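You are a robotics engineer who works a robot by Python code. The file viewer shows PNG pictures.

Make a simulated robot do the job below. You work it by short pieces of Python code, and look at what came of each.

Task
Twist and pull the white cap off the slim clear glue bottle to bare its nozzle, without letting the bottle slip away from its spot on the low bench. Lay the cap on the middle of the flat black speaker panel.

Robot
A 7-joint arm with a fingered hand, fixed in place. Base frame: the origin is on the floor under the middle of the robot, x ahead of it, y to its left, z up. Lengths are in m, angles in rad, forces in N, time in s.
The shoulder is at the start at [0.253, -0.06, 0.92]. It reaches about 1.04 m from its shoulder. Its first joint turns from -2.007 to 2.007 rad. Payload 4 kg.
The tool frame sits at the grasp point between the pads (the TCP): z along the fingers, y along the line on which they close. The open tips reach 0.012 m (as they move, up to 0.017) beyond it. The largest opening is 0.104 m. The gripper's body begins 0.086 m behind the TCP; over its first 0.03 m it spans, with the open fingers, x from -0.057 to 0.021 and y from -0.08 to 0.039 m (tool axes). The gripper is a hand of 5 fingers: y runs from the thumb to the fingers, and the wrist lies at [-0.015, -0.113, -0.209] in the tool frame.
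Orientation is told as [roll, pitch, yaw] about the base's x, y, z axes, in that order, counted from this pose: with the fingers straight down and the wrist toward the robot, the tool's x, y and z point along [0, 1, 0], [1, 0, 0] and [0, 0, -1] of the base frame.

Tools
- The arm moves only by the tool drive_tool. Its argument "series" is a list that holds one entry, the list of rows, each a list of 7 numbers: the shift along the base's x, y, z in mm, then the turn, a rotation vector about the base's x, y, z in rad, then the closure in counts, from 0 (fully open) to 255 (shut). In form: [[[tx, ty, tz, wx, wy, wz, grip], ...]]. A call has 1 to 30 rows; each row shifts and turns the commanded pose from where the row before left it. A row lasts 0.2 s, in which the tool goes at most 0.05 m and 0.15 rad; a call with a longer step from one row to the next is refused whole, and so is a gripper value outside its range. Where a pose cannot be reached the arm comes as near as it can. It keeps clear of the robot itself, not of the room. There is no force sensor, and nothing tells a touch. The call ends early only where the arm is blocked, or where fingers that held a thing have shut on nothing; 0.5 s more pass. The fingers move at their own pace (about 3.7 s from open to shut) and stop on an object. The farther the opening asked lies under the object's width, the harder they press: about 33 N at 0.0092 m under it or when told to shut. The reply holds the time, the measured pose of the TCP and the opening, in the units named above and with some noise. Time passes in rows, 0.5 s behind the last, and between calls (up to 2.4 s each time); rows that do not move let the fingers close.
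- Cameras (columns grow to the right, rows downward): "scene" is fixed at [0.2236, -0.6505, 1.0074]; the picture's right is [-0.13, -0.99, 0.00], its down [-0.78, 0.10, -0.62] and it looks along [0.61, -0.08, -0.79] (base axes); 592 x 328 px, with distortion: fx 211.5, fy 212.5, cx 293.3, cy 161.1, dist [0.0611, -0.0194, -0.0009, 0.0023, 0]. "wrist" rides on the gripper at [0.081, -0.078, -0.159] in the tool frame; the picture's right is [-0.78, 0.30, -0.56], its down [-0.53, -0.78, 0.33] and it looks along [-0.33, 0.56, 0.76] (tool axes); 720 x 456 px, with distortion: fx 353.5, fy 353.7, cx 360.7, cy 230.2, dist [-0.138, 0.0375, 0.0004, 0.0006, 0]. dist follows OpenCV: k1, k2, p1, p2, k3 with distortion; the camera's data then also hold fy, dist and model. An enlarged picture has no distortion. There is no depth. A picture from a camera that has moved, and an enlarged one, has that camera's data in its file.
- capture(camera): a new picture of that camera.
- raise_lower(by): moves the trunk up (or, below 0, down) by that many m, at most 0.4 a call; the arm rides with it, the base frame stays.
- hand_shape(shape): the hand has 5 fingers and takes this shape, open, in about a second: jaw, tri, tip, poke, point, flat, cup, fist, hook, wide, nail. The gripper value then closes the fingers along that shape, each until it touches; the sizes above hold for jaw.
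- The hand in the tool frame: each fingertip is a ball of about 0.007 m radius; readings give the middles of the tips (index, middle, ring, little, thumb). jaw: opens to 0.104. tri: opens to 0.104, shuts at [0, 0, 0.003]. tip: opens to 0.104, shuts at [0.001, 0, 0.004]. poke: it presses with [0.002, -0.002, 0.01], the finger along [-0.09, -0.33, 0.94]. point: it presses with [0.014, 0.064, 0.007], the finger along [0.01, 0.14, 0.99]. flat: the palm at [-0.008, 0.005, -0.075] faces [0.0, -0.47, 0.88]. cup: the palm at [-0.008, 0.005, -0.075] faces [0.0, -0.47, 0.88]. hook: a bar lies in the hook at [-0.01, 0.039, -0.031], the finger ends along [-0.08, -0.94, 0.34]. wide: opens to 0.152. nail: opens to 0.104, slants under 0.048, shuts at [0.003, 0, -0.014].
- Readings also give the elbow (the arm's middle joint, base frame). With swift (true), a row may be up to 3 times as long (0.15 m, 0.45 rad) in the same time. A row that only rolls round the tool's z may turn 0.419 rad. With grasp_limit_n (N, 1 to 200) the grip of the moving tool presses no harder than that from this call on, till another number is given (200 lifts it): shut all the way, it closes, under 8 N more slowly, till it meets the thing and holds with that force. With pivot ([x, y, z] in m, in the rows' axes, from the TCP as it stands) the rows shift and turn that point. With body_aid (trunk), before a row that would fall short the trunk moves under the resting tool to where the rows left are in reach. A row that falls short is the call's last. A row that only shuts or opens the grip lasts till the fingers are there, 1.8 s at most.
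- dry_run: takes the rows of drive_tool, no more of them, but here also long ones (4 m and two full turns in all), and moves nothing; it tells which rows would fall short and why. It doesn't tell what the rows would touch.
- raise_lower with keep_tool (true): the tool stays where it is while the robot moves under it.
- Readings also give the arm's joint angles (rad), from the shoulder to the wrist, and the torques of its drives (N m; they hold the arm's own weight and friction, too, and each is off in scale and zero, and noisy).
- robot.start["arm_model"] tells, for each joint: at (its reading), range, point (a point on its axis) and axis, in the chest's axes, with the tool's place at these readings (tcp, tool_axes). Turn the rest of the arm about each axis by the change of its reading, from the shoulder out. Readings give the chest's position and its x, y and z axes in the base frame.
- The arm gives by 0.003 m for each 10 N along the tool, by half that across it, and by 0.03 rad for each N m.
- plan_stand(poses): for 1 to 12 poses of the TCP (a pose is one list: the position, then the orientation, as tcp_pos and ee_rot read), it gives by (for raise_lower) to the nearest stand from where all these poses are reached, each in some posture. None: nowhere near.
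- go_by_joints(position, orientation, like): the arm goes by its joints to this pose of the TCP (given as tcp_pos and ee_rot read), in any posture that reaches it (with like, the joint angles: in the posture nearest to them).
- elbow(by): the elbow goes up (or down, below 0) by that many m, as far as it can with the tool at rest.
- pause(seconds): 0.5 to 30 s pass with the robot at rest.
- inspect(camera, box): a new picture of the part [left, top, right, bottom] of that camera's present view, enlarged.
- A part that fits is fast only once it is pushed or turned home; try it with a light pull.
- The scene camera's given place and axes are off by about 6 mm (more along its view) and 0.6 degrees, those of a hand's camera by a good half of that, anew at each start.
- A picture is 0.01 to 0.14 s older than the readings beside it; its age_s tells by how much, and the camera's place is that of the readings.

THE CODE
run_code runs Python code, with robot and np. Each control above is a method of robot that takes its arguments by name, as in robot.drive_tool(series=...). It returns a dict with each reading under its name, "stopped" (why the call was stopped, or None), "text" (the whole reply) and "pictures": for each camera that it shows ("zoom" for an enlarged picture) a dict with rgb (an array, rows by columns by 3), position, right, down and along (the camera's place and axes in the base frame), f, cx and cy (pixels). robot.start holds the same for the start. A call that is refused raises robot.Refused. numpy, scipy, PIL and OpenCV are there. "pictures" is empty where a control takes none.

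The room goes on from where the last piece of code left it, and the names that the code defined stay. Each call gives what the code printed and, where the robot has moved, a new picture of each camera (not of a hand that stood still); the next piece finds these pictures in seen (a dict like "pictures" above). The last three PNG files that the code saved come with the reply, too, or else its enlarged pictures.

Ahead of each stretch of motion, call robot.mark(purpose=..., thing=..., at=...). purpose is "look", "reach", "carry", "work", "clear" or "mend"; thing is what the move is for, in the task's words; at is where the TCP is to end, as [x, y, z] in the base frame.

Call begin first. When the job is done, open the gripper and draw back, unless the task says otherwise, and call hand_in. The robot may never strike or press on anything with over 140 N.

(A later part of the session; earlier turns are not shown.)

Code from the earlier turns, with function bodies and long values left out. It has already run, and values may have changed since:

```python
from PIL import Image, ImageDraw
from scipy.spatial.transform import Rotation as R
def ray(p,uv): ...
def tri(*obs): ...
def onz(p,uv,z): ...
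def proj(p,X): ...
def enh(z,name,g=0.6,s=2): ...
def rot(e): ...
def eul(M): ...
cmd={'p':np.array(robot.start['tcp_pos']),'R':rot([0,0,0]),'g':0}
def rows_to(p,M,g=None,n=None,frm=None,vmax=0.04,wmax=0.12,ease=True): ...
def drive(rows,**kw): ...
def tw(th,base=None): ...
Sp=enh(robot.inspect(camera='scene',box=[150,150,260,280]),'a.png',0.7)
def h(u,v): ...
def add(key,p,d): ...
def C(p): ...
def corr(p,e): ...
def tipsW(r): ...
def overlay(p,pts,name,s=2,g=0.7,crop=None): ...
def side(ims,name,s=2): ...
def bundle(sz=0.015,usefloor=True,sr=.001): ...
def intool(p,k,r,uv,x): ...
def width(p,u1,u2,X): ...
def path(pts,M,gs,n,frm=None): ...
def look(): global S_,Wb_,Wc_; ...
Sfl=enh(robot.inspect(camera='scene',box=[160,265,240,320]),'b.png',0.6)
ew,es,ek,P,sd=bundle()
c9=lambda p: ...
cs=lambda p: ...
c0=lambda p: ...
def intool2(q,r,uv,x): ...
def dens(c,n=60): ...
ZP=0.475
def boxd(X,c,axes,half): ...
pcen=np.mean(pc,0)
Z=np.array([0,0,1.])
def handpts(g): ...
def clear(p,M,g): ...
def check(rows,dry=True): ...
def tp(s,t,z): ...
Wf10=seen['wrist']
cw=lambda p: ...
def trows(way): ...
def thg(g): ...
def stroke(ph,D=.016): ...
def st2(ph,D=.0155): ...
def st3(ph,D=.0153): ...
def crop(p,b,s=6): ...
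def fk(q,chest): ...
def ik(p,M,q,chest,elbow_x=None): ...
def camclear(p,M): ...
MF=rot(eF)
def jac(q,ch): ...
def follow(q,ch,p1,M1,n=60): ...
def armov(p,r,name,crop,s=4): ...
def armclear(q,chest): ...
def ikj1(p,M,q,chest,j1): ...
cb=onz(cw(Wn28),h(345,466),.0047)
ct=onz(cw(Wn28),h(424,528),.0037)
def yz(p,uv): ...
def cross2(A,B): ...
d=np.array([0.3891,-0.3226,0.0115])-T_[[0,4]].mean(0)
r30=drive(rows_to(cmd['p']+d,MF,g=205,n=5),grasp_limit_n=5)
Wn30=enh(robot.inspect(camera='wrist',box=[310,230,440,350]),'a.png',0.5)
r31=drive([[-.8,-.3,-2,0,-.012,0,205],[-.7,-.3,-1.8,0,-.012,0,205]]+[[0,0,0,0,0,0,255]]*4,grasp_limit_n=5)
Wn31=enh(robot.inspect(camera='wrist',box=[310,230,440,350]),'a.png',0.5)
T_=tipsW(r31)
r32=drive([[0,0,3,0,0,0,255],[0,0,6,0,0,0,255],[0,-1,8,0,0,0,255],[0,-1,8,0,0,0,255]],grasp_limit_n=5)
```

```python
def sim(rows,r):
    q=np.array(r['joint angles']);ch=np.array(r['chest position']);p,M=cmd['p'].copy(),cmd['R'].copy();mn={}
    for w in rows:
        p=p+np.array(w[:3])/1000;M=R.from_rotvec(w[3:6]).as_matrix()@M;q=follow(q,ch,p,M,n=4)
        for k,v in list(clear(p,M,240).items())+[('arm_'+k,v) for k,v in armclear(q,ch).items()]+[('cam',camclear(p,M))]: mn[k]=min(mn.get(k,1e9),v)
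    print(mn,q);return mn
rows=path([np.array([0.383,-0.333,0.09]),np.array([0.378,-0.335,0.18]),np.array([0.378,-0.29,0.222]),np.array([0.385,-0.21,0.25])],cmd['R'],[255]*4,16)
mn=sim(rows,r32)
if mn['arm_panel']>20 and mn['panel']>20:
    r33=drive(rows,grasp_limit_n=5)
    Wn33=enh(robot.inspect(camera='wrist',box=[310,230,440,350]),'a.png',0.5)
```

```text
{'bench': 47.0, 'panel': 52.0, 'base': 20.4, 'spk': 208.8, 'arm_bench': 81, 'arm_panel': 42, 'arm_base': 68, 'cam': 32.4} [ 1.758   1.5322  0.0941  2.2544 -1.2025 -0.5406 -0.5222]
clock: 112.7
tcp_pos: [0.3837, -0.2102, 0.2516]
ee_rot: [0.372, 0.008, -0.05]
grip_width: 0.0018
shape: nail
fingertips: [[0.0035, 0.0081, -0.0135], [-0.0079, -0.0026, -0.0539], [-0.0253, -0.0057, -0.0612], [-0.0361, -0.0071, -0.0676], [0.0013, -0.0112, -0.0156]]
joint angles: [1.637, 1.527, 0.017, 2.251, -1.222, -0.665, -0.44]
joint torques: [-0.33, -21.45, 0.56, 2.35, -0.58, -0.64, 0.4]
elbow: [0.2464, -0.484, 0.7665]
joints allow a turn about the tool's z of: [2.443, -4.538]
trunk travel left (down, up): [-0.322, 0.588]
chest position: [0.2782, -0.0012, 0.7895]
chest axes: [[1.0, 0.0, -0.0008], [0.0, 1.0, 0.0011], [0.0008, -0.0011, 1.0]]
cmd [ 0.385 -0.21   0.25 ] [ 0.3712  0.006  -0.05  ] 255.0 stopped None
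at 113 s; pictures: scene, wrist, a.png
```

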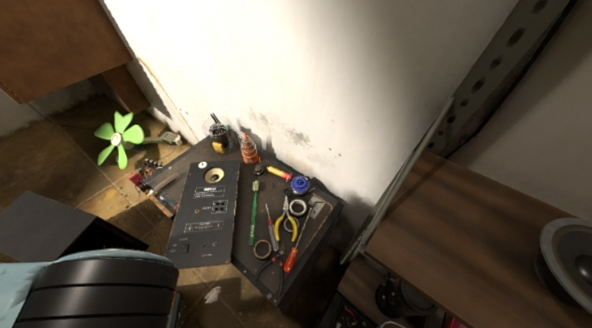

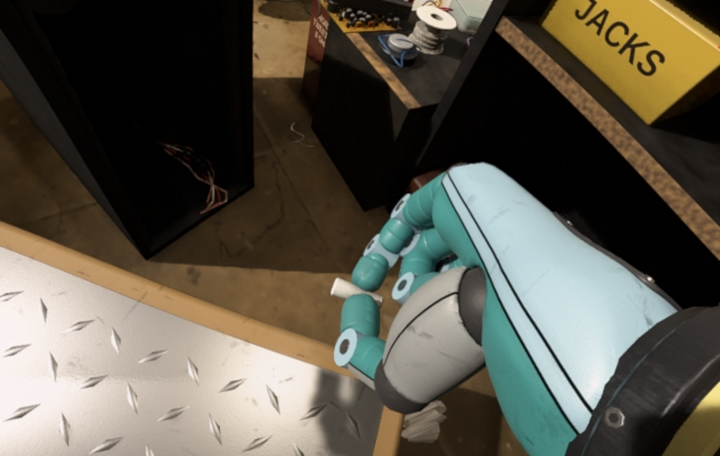

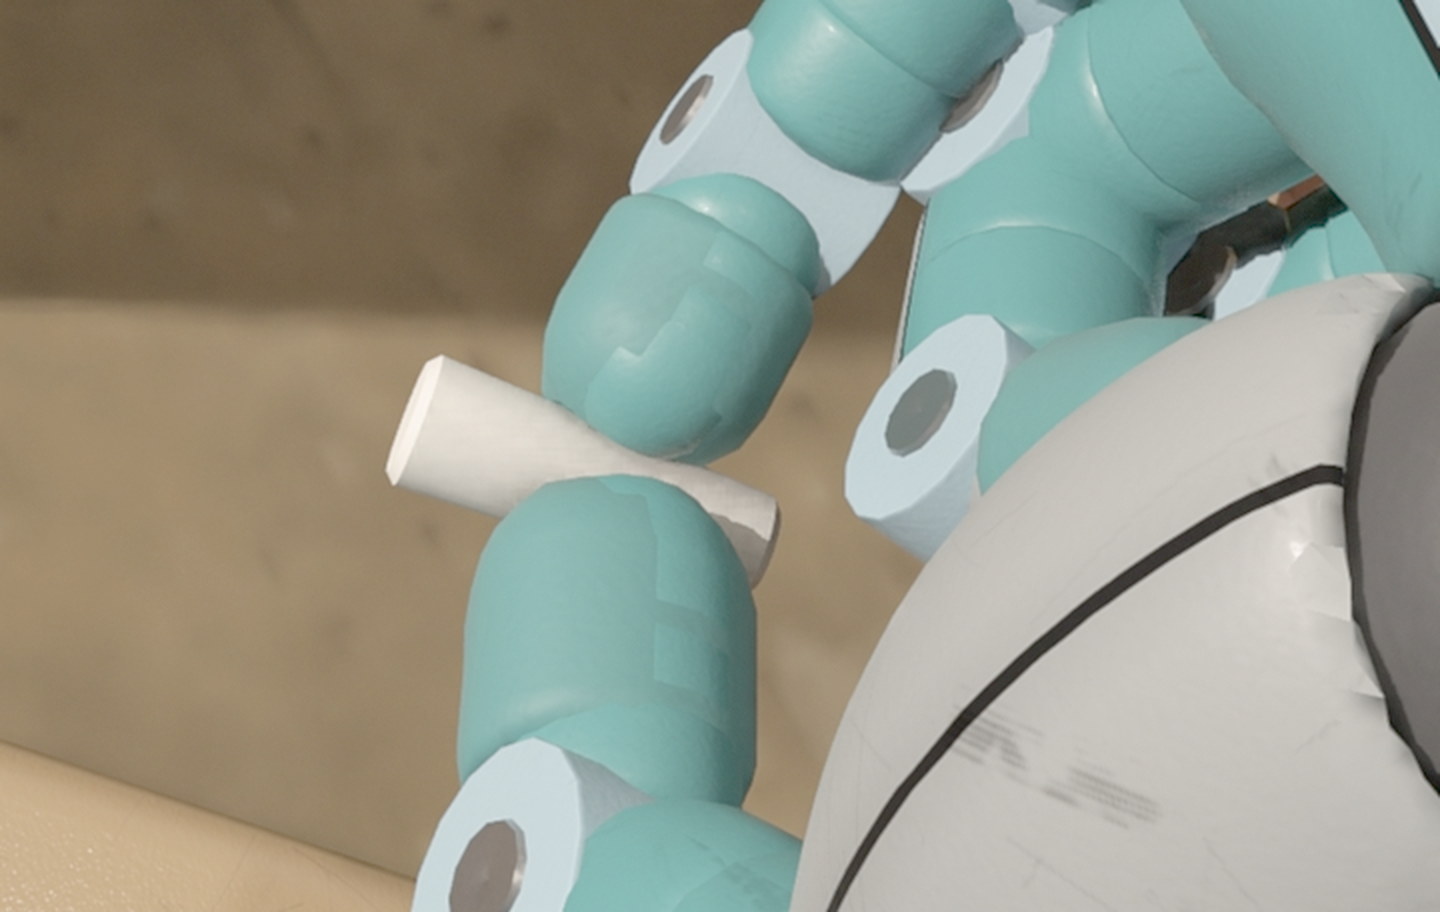

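```python
r34=robot.raise_lower(by=0.16);print(r34['tcp_pos'],r34['ee_rot'],r34['joint angles'],r34['chest position'],r34['stopped'],r34['fingertips'])
cmd['p']=cmd['p']+(np.array(r34['tcp_pos'])-np.array(r33['tcp_pos']))
capT=np.mean([rot(r31['ee_rot']).T@(onz(cw(Wn31),h(*uv),z)-r31['tcp_pos']) for uv,z in (((424,402),.0047),((775,547),.0037))],0);print('cap in tool',capT)
tgt=np.array([pcen[0],pcen[1],ZP+.0042]);pp=tgt-cmd['R']@capT;print(pp)
robot.mark(purpose='carry',thing='white cap to the middle of the speaker panel',at=pp.tolist())
rows=path([np.array([0.425,-0.265,0.49]),np.array([0.47,-0.37,0.52]),pp+np.array([-.004,.008,.04]),pp+Z*.022],cmd['R'],[255]*4,16)
mn=sim(rows,r34)
if r34['stopped'] is None and mn['arm_panel']>20 and mn['bench']>20:
    r35=drive(rows,grasp_limit_n=5)
    Wn35=enh(robot.inspect(camera='wrist',box=[240,210,460,390]),'a.png',0.6)
    Sp35=enh(robot.inspect(camera='scene',box=[150,150,260,280]),'b.png',0.6)
```

```text
[0.385, -0.21, 0.409] [0.372, 0.008, -0.05] [1.365, 1.524, -0.079, 2.257, -1.159, -0.88, -0.307] [0.2482, -0.0015, 0.9443] None [[0.0035, 0.0081, -0.0135], [-0.0079, -0.0026, -0.0539], [-0.0253, -0.0057, -0.0612], [-0.0361, -0.0071, -0.0676], [0.0013, -0.0112, -0.0156]]
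cap in tool [ 0.0034 -0.0014 -0.0106]
[ 0.5095 -0.4551  0.4681]
{'bench': 35.4, 'panel': 0.1, 'base': 235.2, 'spk': 229.3, 'arm_bench': 181, 'arm_panel': 117, 'arm_base': 380, 'cam': 416.5} [ 1.2384  1.2334 -0.0458  1.7838 -1.7782 -0.7869  0.7505]
clock: 118.9
tcp_pos: [0.5086, -0.456, 0.4932]
ee_rot: [0.374, 0.008, -0.05]
grip_width: 0.0023
shape: nail
fingertips: [[0.0038, 0.0063, -0.0128], [-0.0079, -0.0026, -0.0539], [-0.0253, -0.0057, -0.0612], [-0.0361, -0.0071, -0.0676], [0.0037, -0.0116, -0.0143]]
joint angles: [1.232, 1.225, -0.056, 1.787, -1.778, -0.796, 0.754]
joint torques: [-0.61, -27.39, 0.39, -4.68, 0.16, -0.99, 0.33]
elbow: [0.3794, -0.45, 1.0522]
joints allow a turn about the tool's z of: [4.712, -4.887]
trunk travel left (down, up): [-0.482, 0.428]
chest position: [0.2493, -0.0019, 0.9472]
chest axes: [[1.0, 0.0, -0.0009], [0.0, 1.0, 0.0013], [0.0009, -0.0013, 1.0]]
cmd [ 0.5095 -0.4551  0.4901] [ 0.3712  0.006  -0.05  ] 255.0 stopped None
at 119 s; pictures: scene, wrist, a.png, b.png
```

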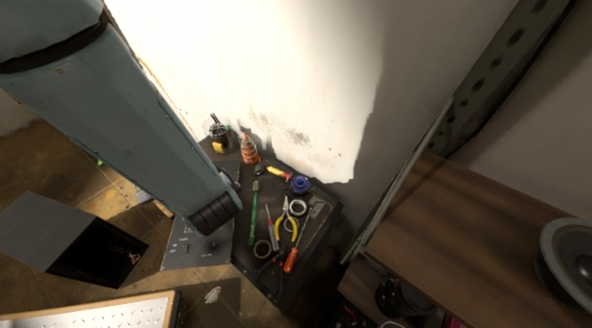

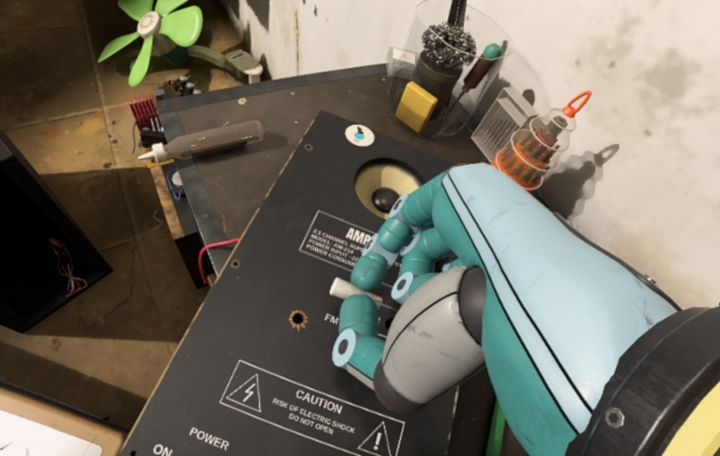

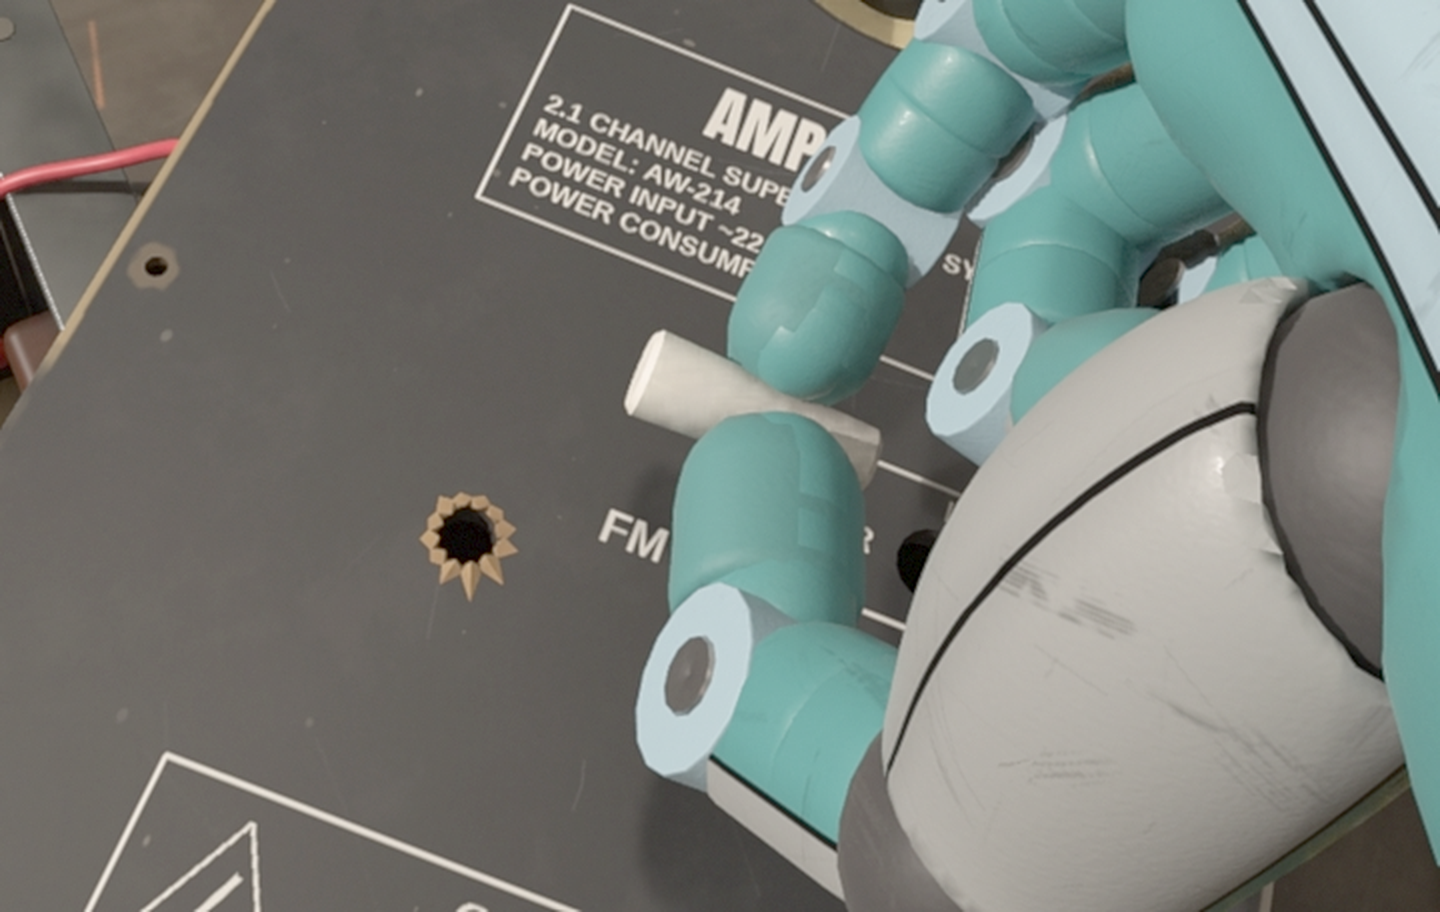

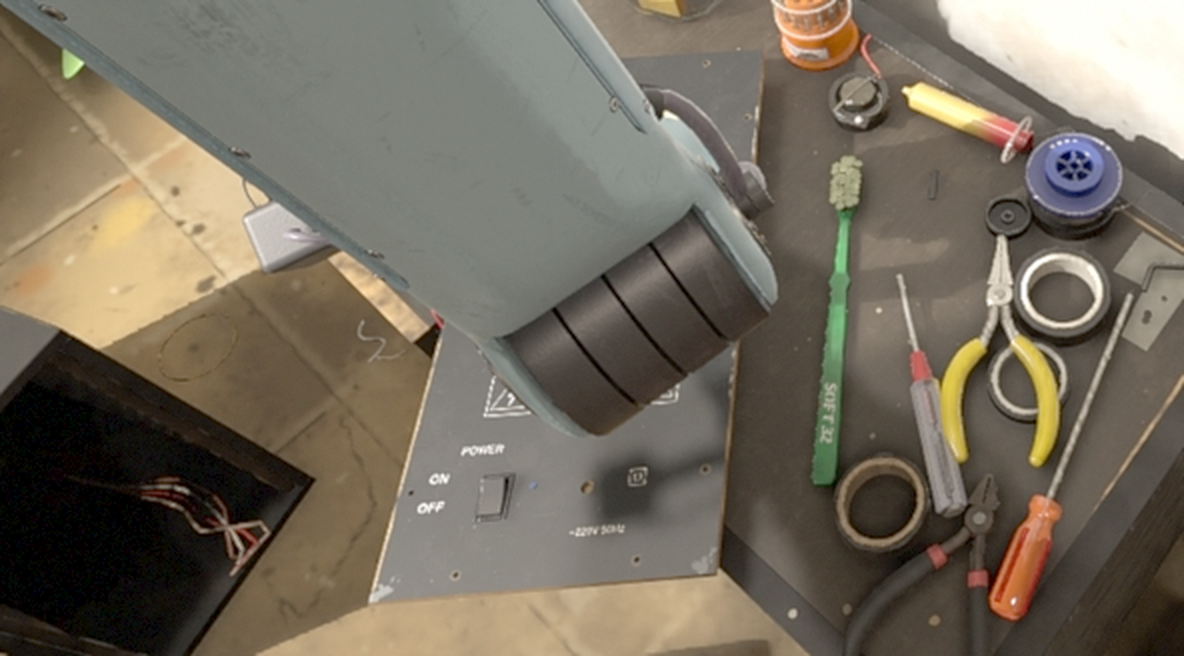

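```python
print(tri((cw(Wn35),h(155,266)),(cw(Wf10),(231,421))),tri((cw(Wn35),h(155,266)),(cs(Sp),h(464,288))),tri((cw(Wn35),h(467,535)),(cs(Sp),h(546,310))))
print(onz(cw(Wn35),h(467,535),ZP),P['ant'])
d=pp+Z*0.0022-np.array(r35['tcp_pos']);print(d)
r36=drive([[*(d*1000*f),0,0,0,255] for f in (.2,.3,.22,.14,.08,.04,.02)],grasp_limit_n=5)
Wn36=enh(robot.inspect(camera='wrist',box=[310,230,440,350]),'a.png',0.5)
```

```text
(array([ 0.5117, -0.3855,  0.4734]), [0.0005, 0.0005]) (array([ 0.5108, -0.3865,  0.4775]), [0.0001, 0.0001]) (array([ 0.4929, -0.4308,  0.4771]), [0.0, 0.0])
[ 0.4935 -0.4308  0.475 ] [ 0.4935 -0.4304  0.475 ]
[ 0.0009  0.0009 -0.0229]
clock: 120.6
tcp_pos: [0.5093, -0.4543, 0.4707]
ee_rot: [0.372, 0.008, -0.05]
grip_width: 0.0023
shape: nail
fingertips: [[0.0038, 0.0063, -0.0128], [-0.0079, -0.0026, -0.0539], [-0.0253, -0.0057, -0.0612], [-0.0361, -0.0071, -0.0676], [0.0037, -0.0116, -0.0143]]
joint angles: [1.234, 1.279, -0.052, 1.752, -1.758, -0.789, 0.728]
joint torques: [-0.95, -29.28, 0.02, -4.26, 0.33, -1.1, 0.31]
elbow: [0.3824, -0.4555, 1.0322]
joints allow a turn about the tool's z of: [4.712, -4.887]
trunk travel left (down, up): [-0.482, 0.428]
chest position: [0.2493, -0.0019, 0.9472]
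chest axes: [[1.0, 0.0, -0.0008], [0.0, 1.0, 0.0013], [0.0008, -0.0013, 1.0]]
cmd [ 0.5104 -0.4541  0.4672] [ 0.3712  0.006  -0.05  ] 255.0 stopped None
at 121 s; pictures: scene, wrist, a.png
```

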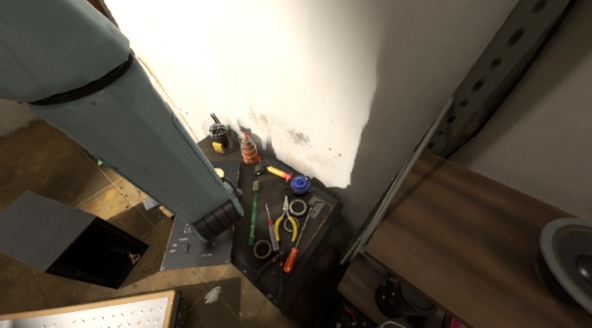

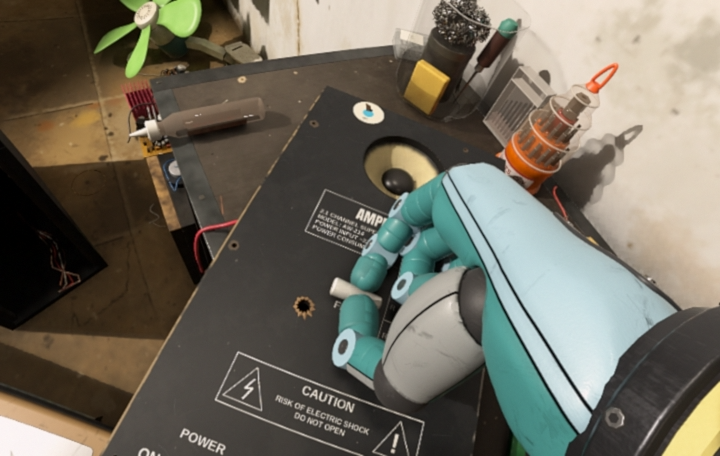

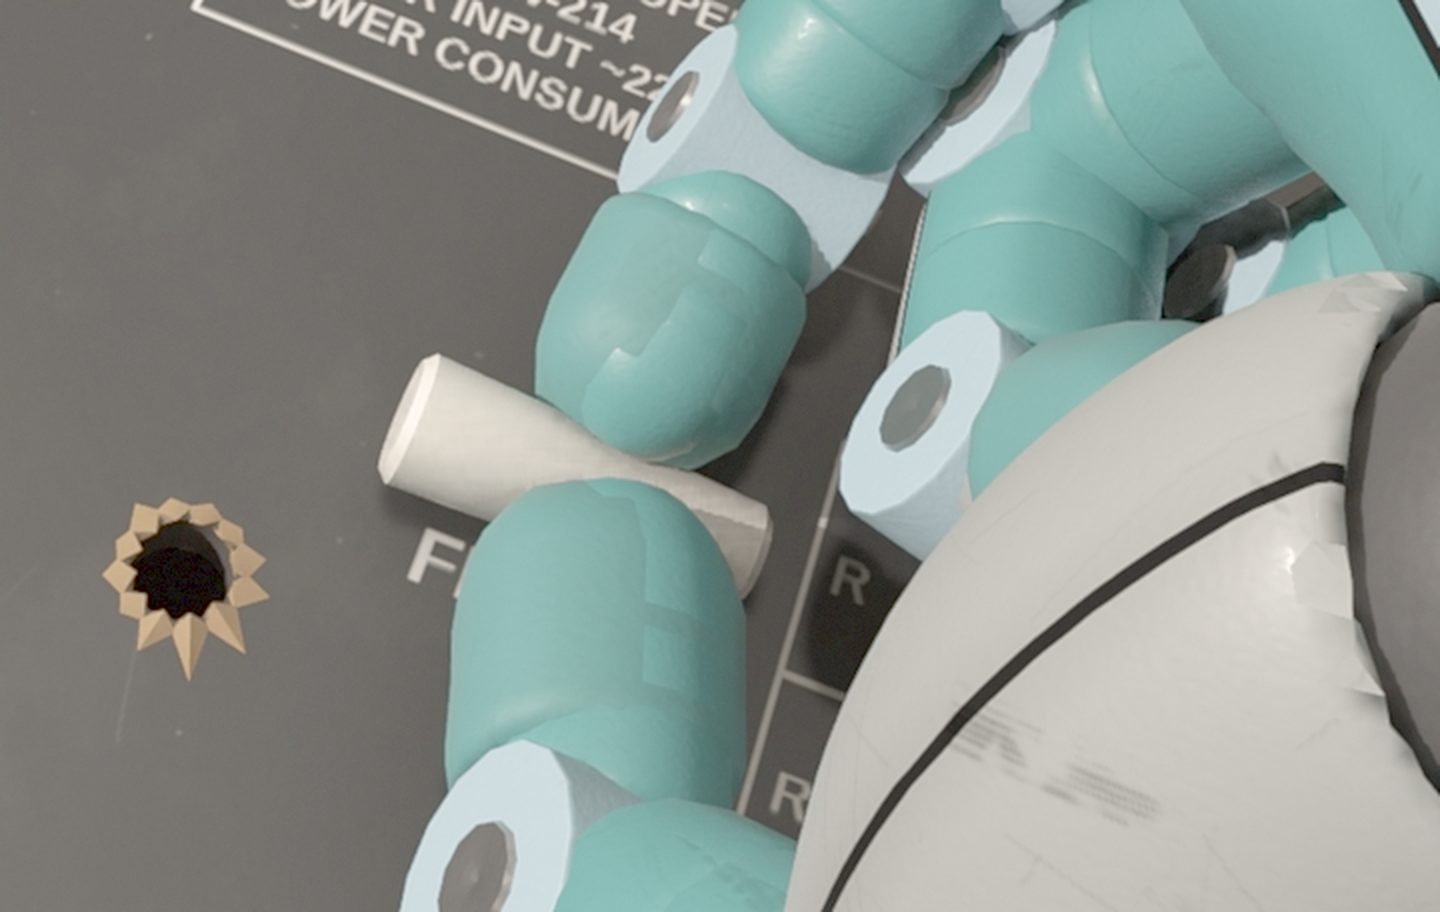

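```python
r37=drive([[0,0,-1,0,0,0,255],[0,0,-.9,0,0,0,255]],grasp_limit_n=5)
Wn37=enh(robot.inspect(camera='wrist',box=[310,230,440,350]),'a.png',0.5)
```

```text
clock: 121.3
tcp_pos: [0.5091, -0.4543, 0.4674]
ee_rot: [0.372, 0.008, -0.05]
grip_width: 0.0023
shape: nail
fingertips: [[0.0041, 0.0062, -0.0147], [-0.0079, -0.0026, -0.0539], [-0.0253, -0.0057, -0.0612], [-0.0361, -0.0071, -0.0676], [0.0037, -0.0116, -0.0143]]
joint angles: [1.234, 1.283, -0.052, 1.747, -1.758, -0.789, 0.73]
joint torques: [-0.96, -27.95, -0.47, -4.82, 0.13, -0.92, 0.3]
elbow: [0.3829, -0.4564, 1.0291]
joints allow a turn about the tool's z of: [4.712, -4.887]
trunk travel left (down, up): [-0.482, 0.428]
chest position: [0.2492, -0.0019, 0.9472]
chest axes: [[1.0, 0.0, -0.0008], [0.0, 1.0, 0.0012], [0.0008, -0.0012, 1.0]]
cmd [ 0.5104 -0.4541  0.4653] [ 0.3712  0.006  -0.05  ] 255.0 stopped None
at 121 s; pictures: scene, wrist, a.png
```

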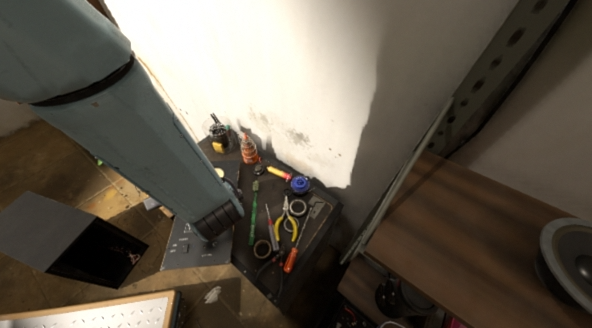

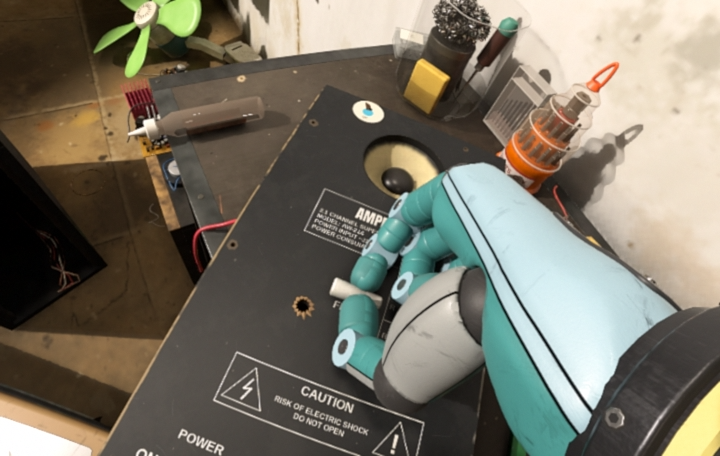

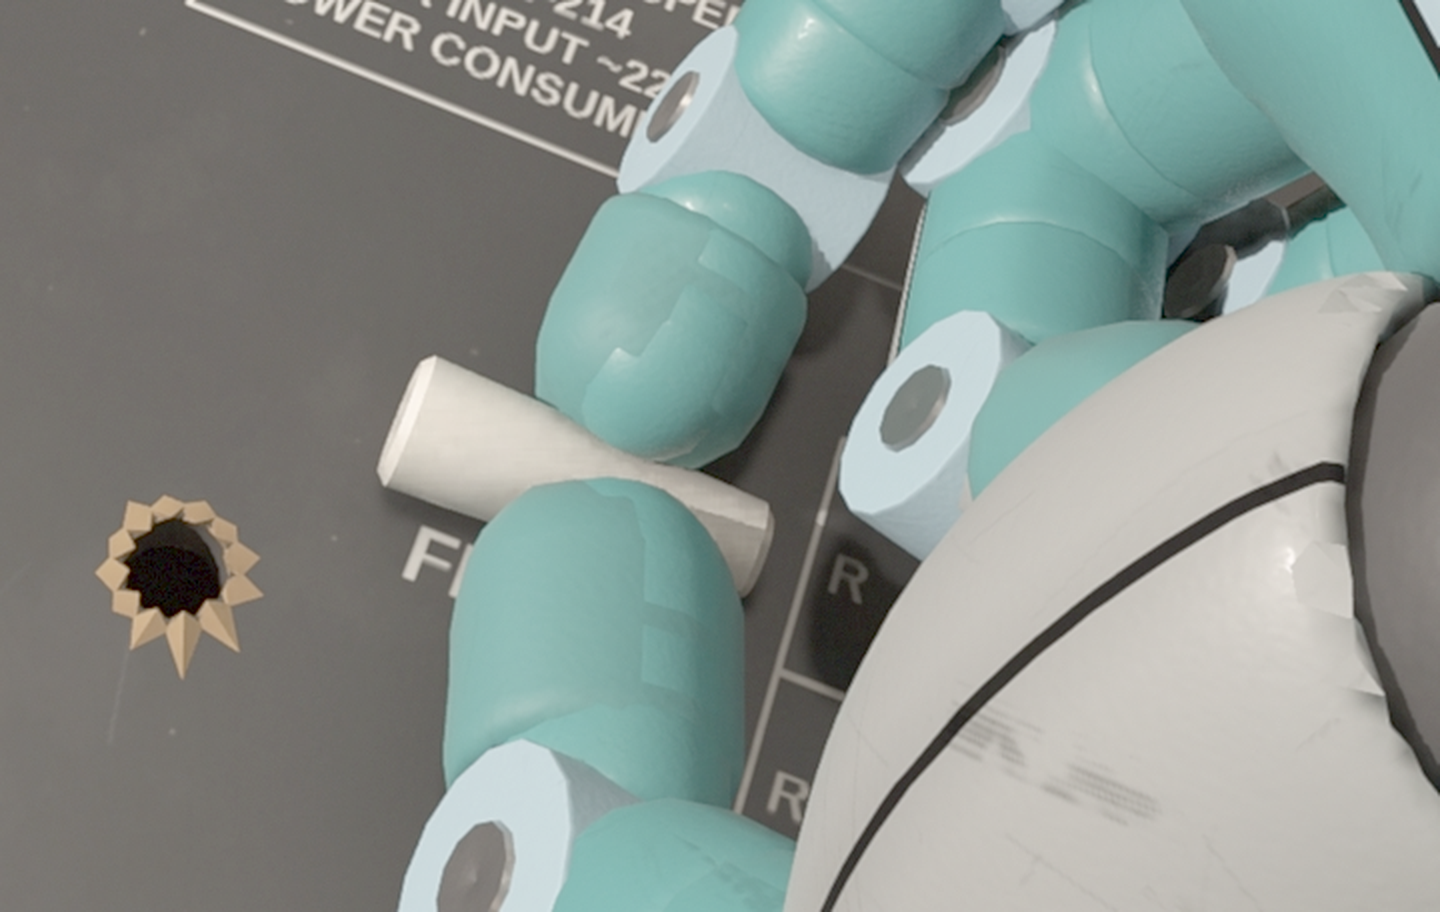

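```python
pend=np.array([0.44,-0.36,0.64])
robot.mark(purpose='clear',thing='white cap on the speaker panel',at=pend.tolist())
r38=drive([[0,0,0,0,0,0,g] for g in (240,230,220,210)],grasp_limit_n=3)
Wn38=enh(robot.inspect(camera='wrist',box=[310,230,440,350]),'a.png',0.5)
```

```text
clock: 123.4
tcp_pos: [0.5091, -0.4545, 0.4671]
ee_rot: [0.372, 0.006, -0.05]
grip_width: 0.019
shape: nail
fingertips: [[0.0032, 0.017, -0.014], [-0.0082, -0.0043, -0.0482], [-0.0249, -0.0073, -0.0558], [-0.0371, -0.0081, -0.0621], [0.0036, -0.0168, -0.0156]]
joint angles: [1.234, 1.283, -0.052, 1.747, -1.758, -0.789, 0.73]
joint torques: [-1.25, -28.55, 0.27, -4.29, 0.15, -1.12, 0.32]
elbow: [0.3829, -0.4564, 1.0291]
joints allow a turn about the tool's z of: [4.712, -4.887]
trunk travel left (down, up): [-0.482, 0.428]
chest position: [0.2493, -0.0019, 0.9472]
chest axes: [[1.0, 0.0, -0.0008], [0.0, 1.0, 0.0013], [0.0008, -0.0013, 1.0]]
cmd [ 0.5104 -0.4541  0.4653] [ 0.3712  0.006  -0.05  ] 210.0 stopped None
at 123 s; pictures: scene, wrist, a.png
```

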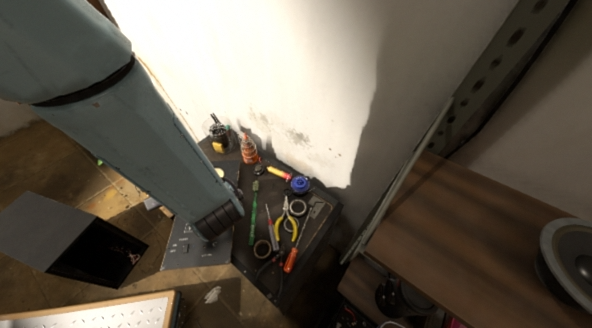

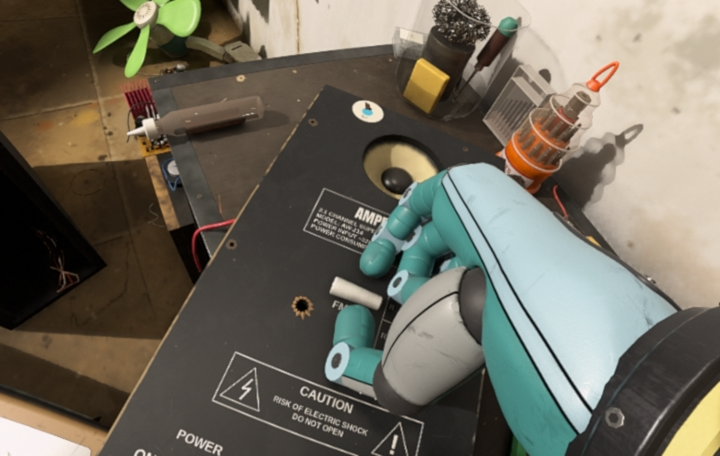

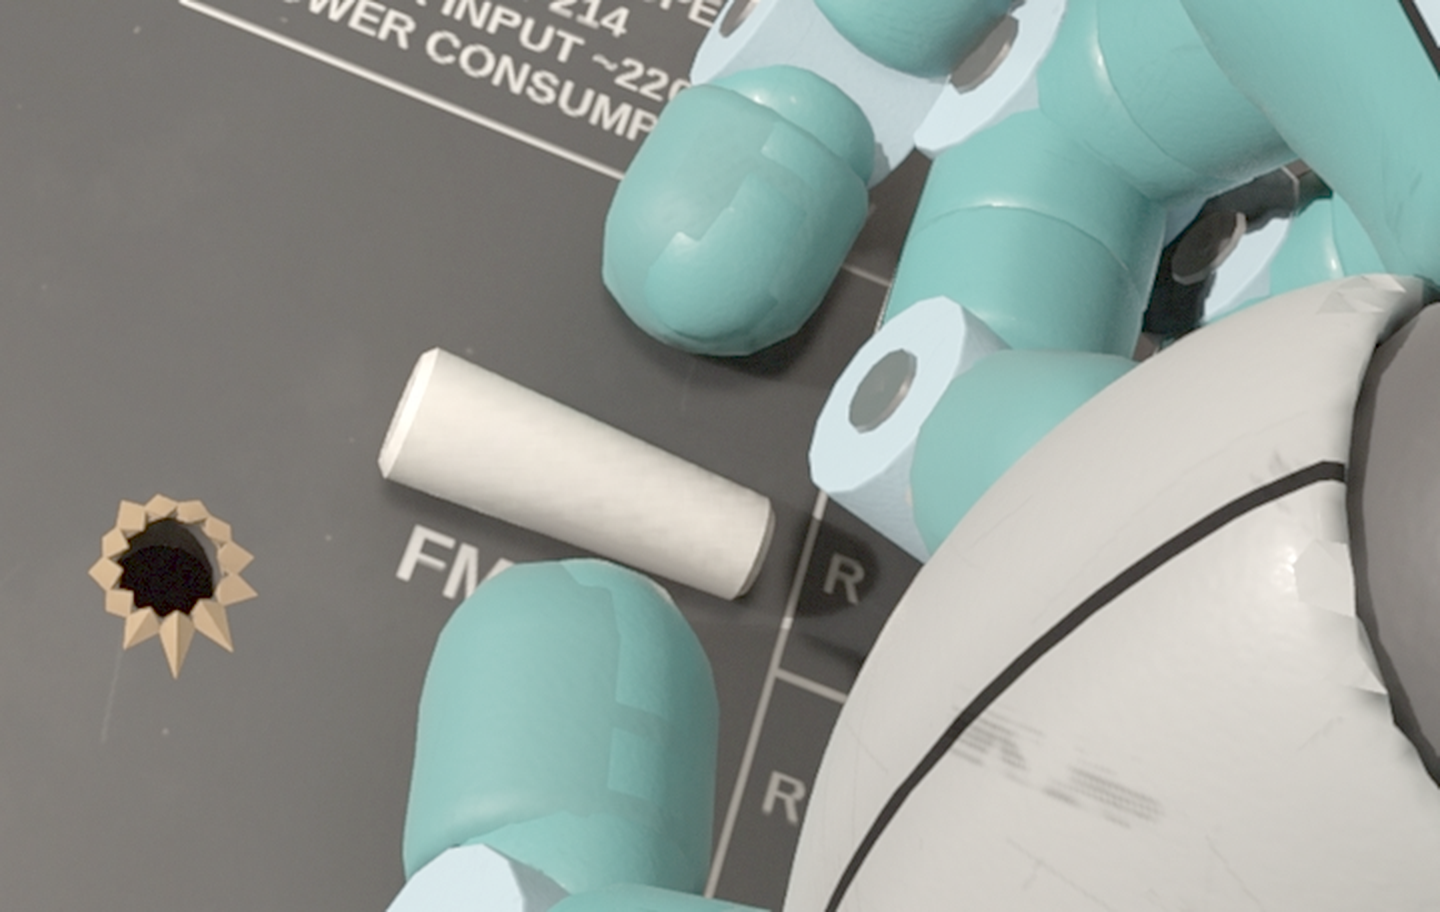

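```python
pend=np.array([0.34,-0.42,0.62])
robot.mark(purpose='clear',thing='white cap on the speaker panel',at=pend.tolist())
rows=[[0,0,4,0,0,0,205],[0,0,10,0,0,0,195],[0,0,16,0,0,0,180]]
f=dict(p=cmd['p']+Z*.03,R=cmd['R'],g=180)
rows+=path([f['p']+[-.015,.003,.04],pend],rot([0.1,0,0]),[140,0],13,frm=f)
sim(rows,r38)
r39=drive(rows,grasp_limit_n=20)
Sp39=enh(robot.inspect(camera='scene',box=[150,150,260,280]),'a.png',0.6)
S39=enh(robot.inspect(camera='scene',box=[135,162,190,204]),'b.png',0.6)
W39=enh(robot.inspect(camera='wrist',box=[150,40,450,330]),'c.png',0.6)
```

```text
{'bench': 14.6, 'panel': -11.3, 'base': 348.0, 'spk': 412.1, 'arm_bench': 160, 'arm_panel': 125, 'arm_base': 489, 'cam': 493.0} [ 1.4725  0.8508 -0.1728  2.2669 -1.7309 -0.7848  0.1837]
clock: 127.8
tcp_pos: [0.3383, -0.4208, 0.6232]
ee_rot: [0.106, 0.002, -0.002]
grip_width: 0.0931
shape: nail
fingertips: [[0.0013, 0.0553, 0.0037], [-0.0079, -0.0047, -0.047], [-0.0252, -0.007, -0.0548], [-0.0371, -0.0081, -0.0621], [0.0004, -0.0586, 0.0005]]
joint angles: [1.48, 0.836, -0.168, 2.267, -1.752, -0.782, 0.208]
joint torques: [-1.38, -22.17, -0.89, -3.98, 0.0, -1.09, 0.36]
elbow: [0.2721, -0.3997, 1.2028]
joints allow a turn about the tool's z of: [1.047, -4.363]
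trunk travel left (down, up): [-0.482, 0.428]
chest position: [0.2491, -0.0018, 0.947]
chest axes: [[1.0, 0.0, -0.0007], [0.0, 1.0, 0.0011], [0.0007, -0.0011, 1.0]]
cmd [ 0.34 -0.42  0.62] [0.1 0.  0. ] 0.0 stopped None
at 130 s; pictures: scene, wrist, a.png, b.png, c.png
```

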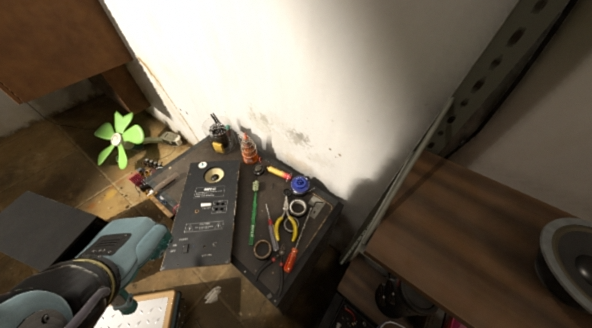

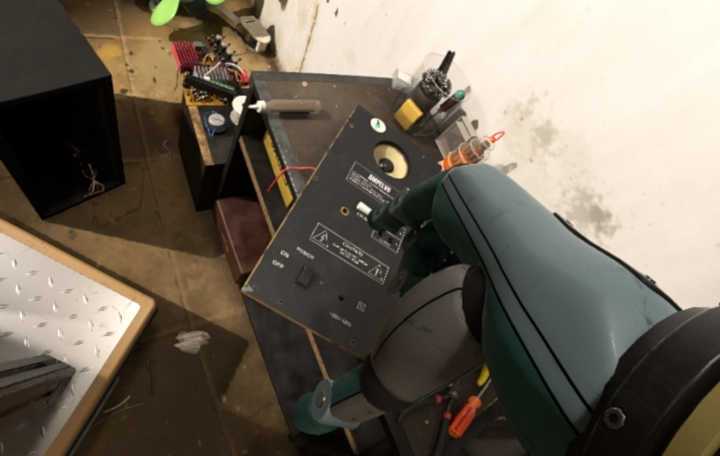

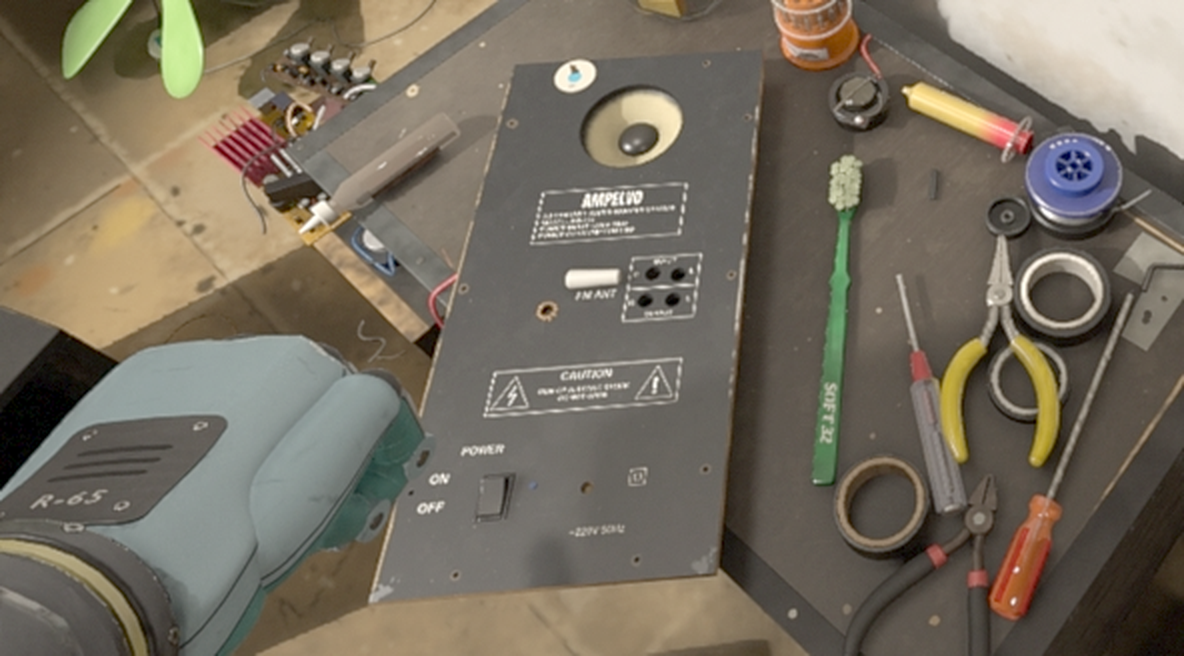

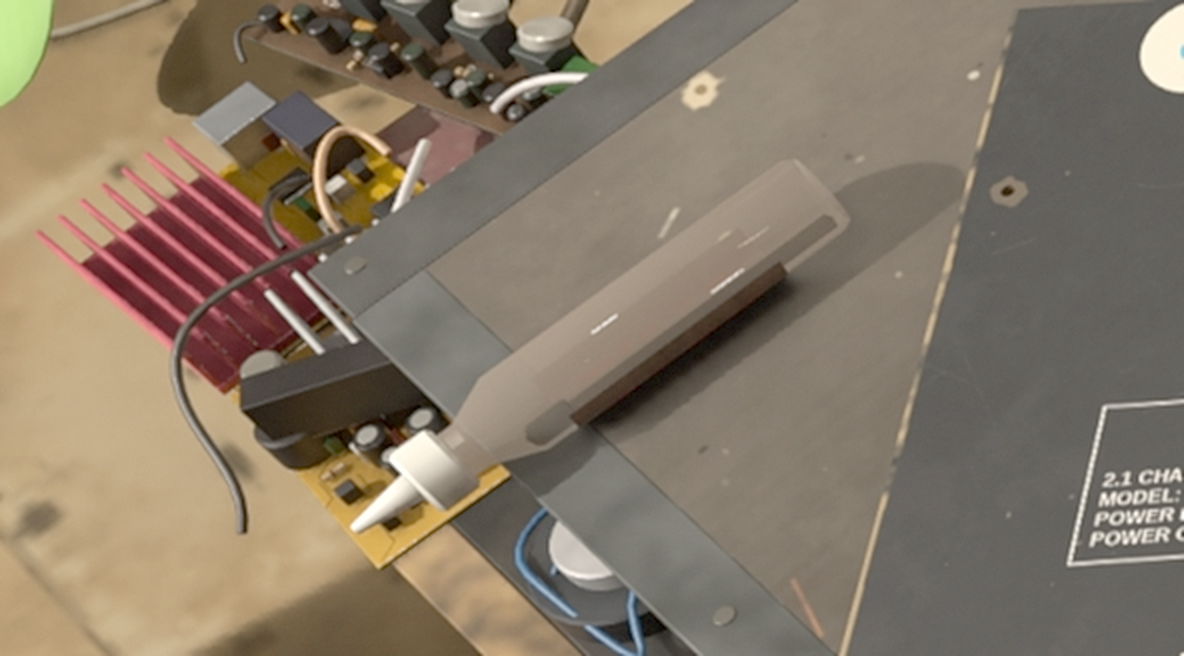

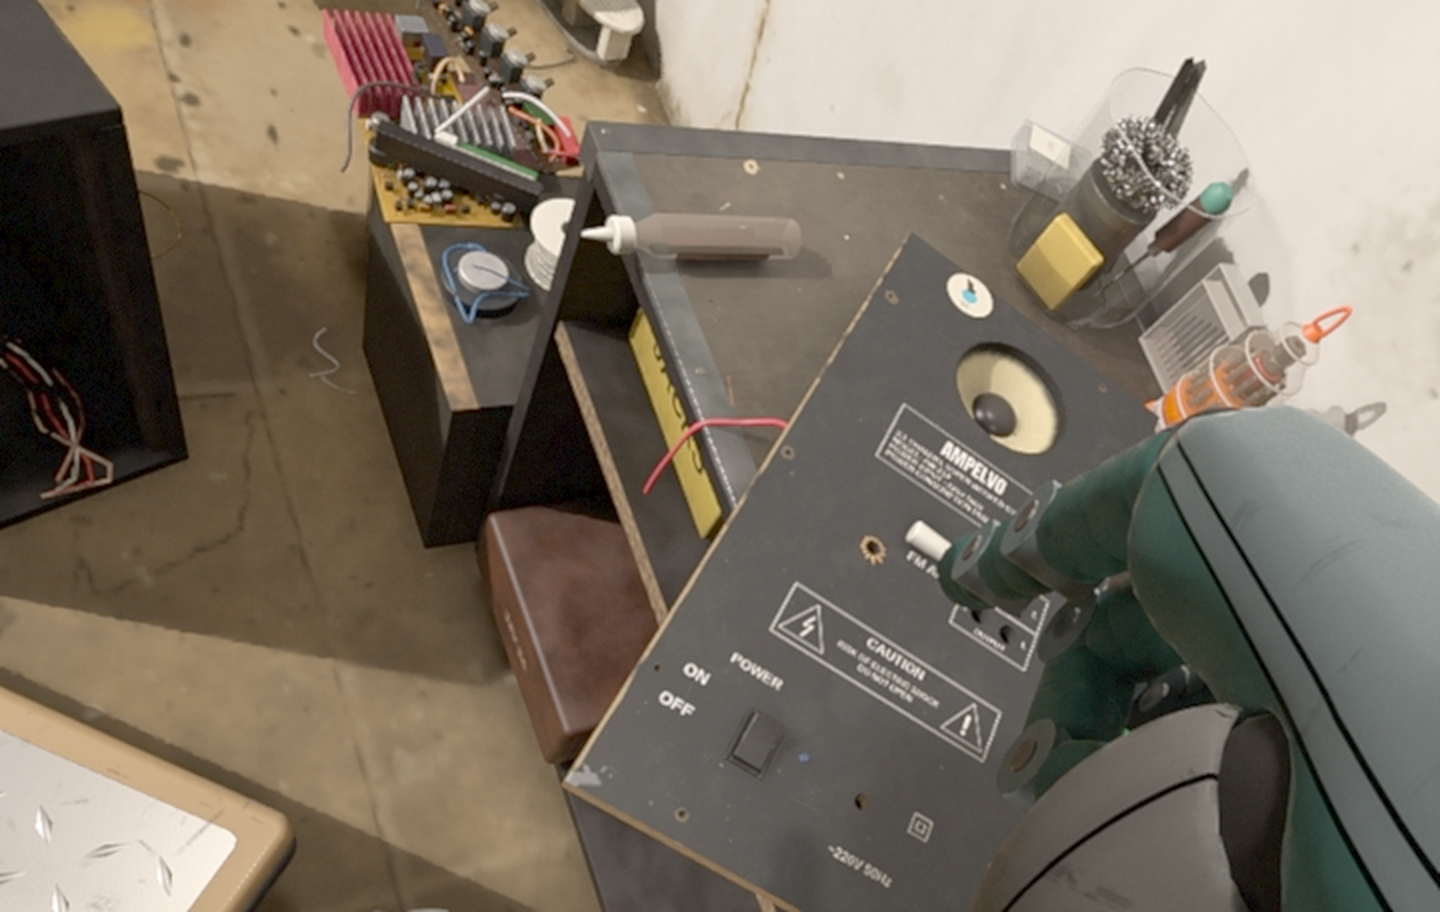

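```python
print('cap off middle',onz(cs(Sp39),h(593,277),ZP+.004)-pcen)
Sfl2=robot.inspect(camera='scene',box=[160,265,240,320])['pictures']['zoom']
Image.fromarray(np.concatenate([crop(Sfl,(280,105,460,265),4),crop(Sfl2,(280,105,460,265),4)],1)).save('a.png')
Wfl39=enh(robot.inspect(camera='wrist',box=[140,300,250,380]),'b.png',0.6)
```

```text
cap off middle [-0.0002  0.0023  0.004 ]
at 133 s; pictures: a.png, b.png
```

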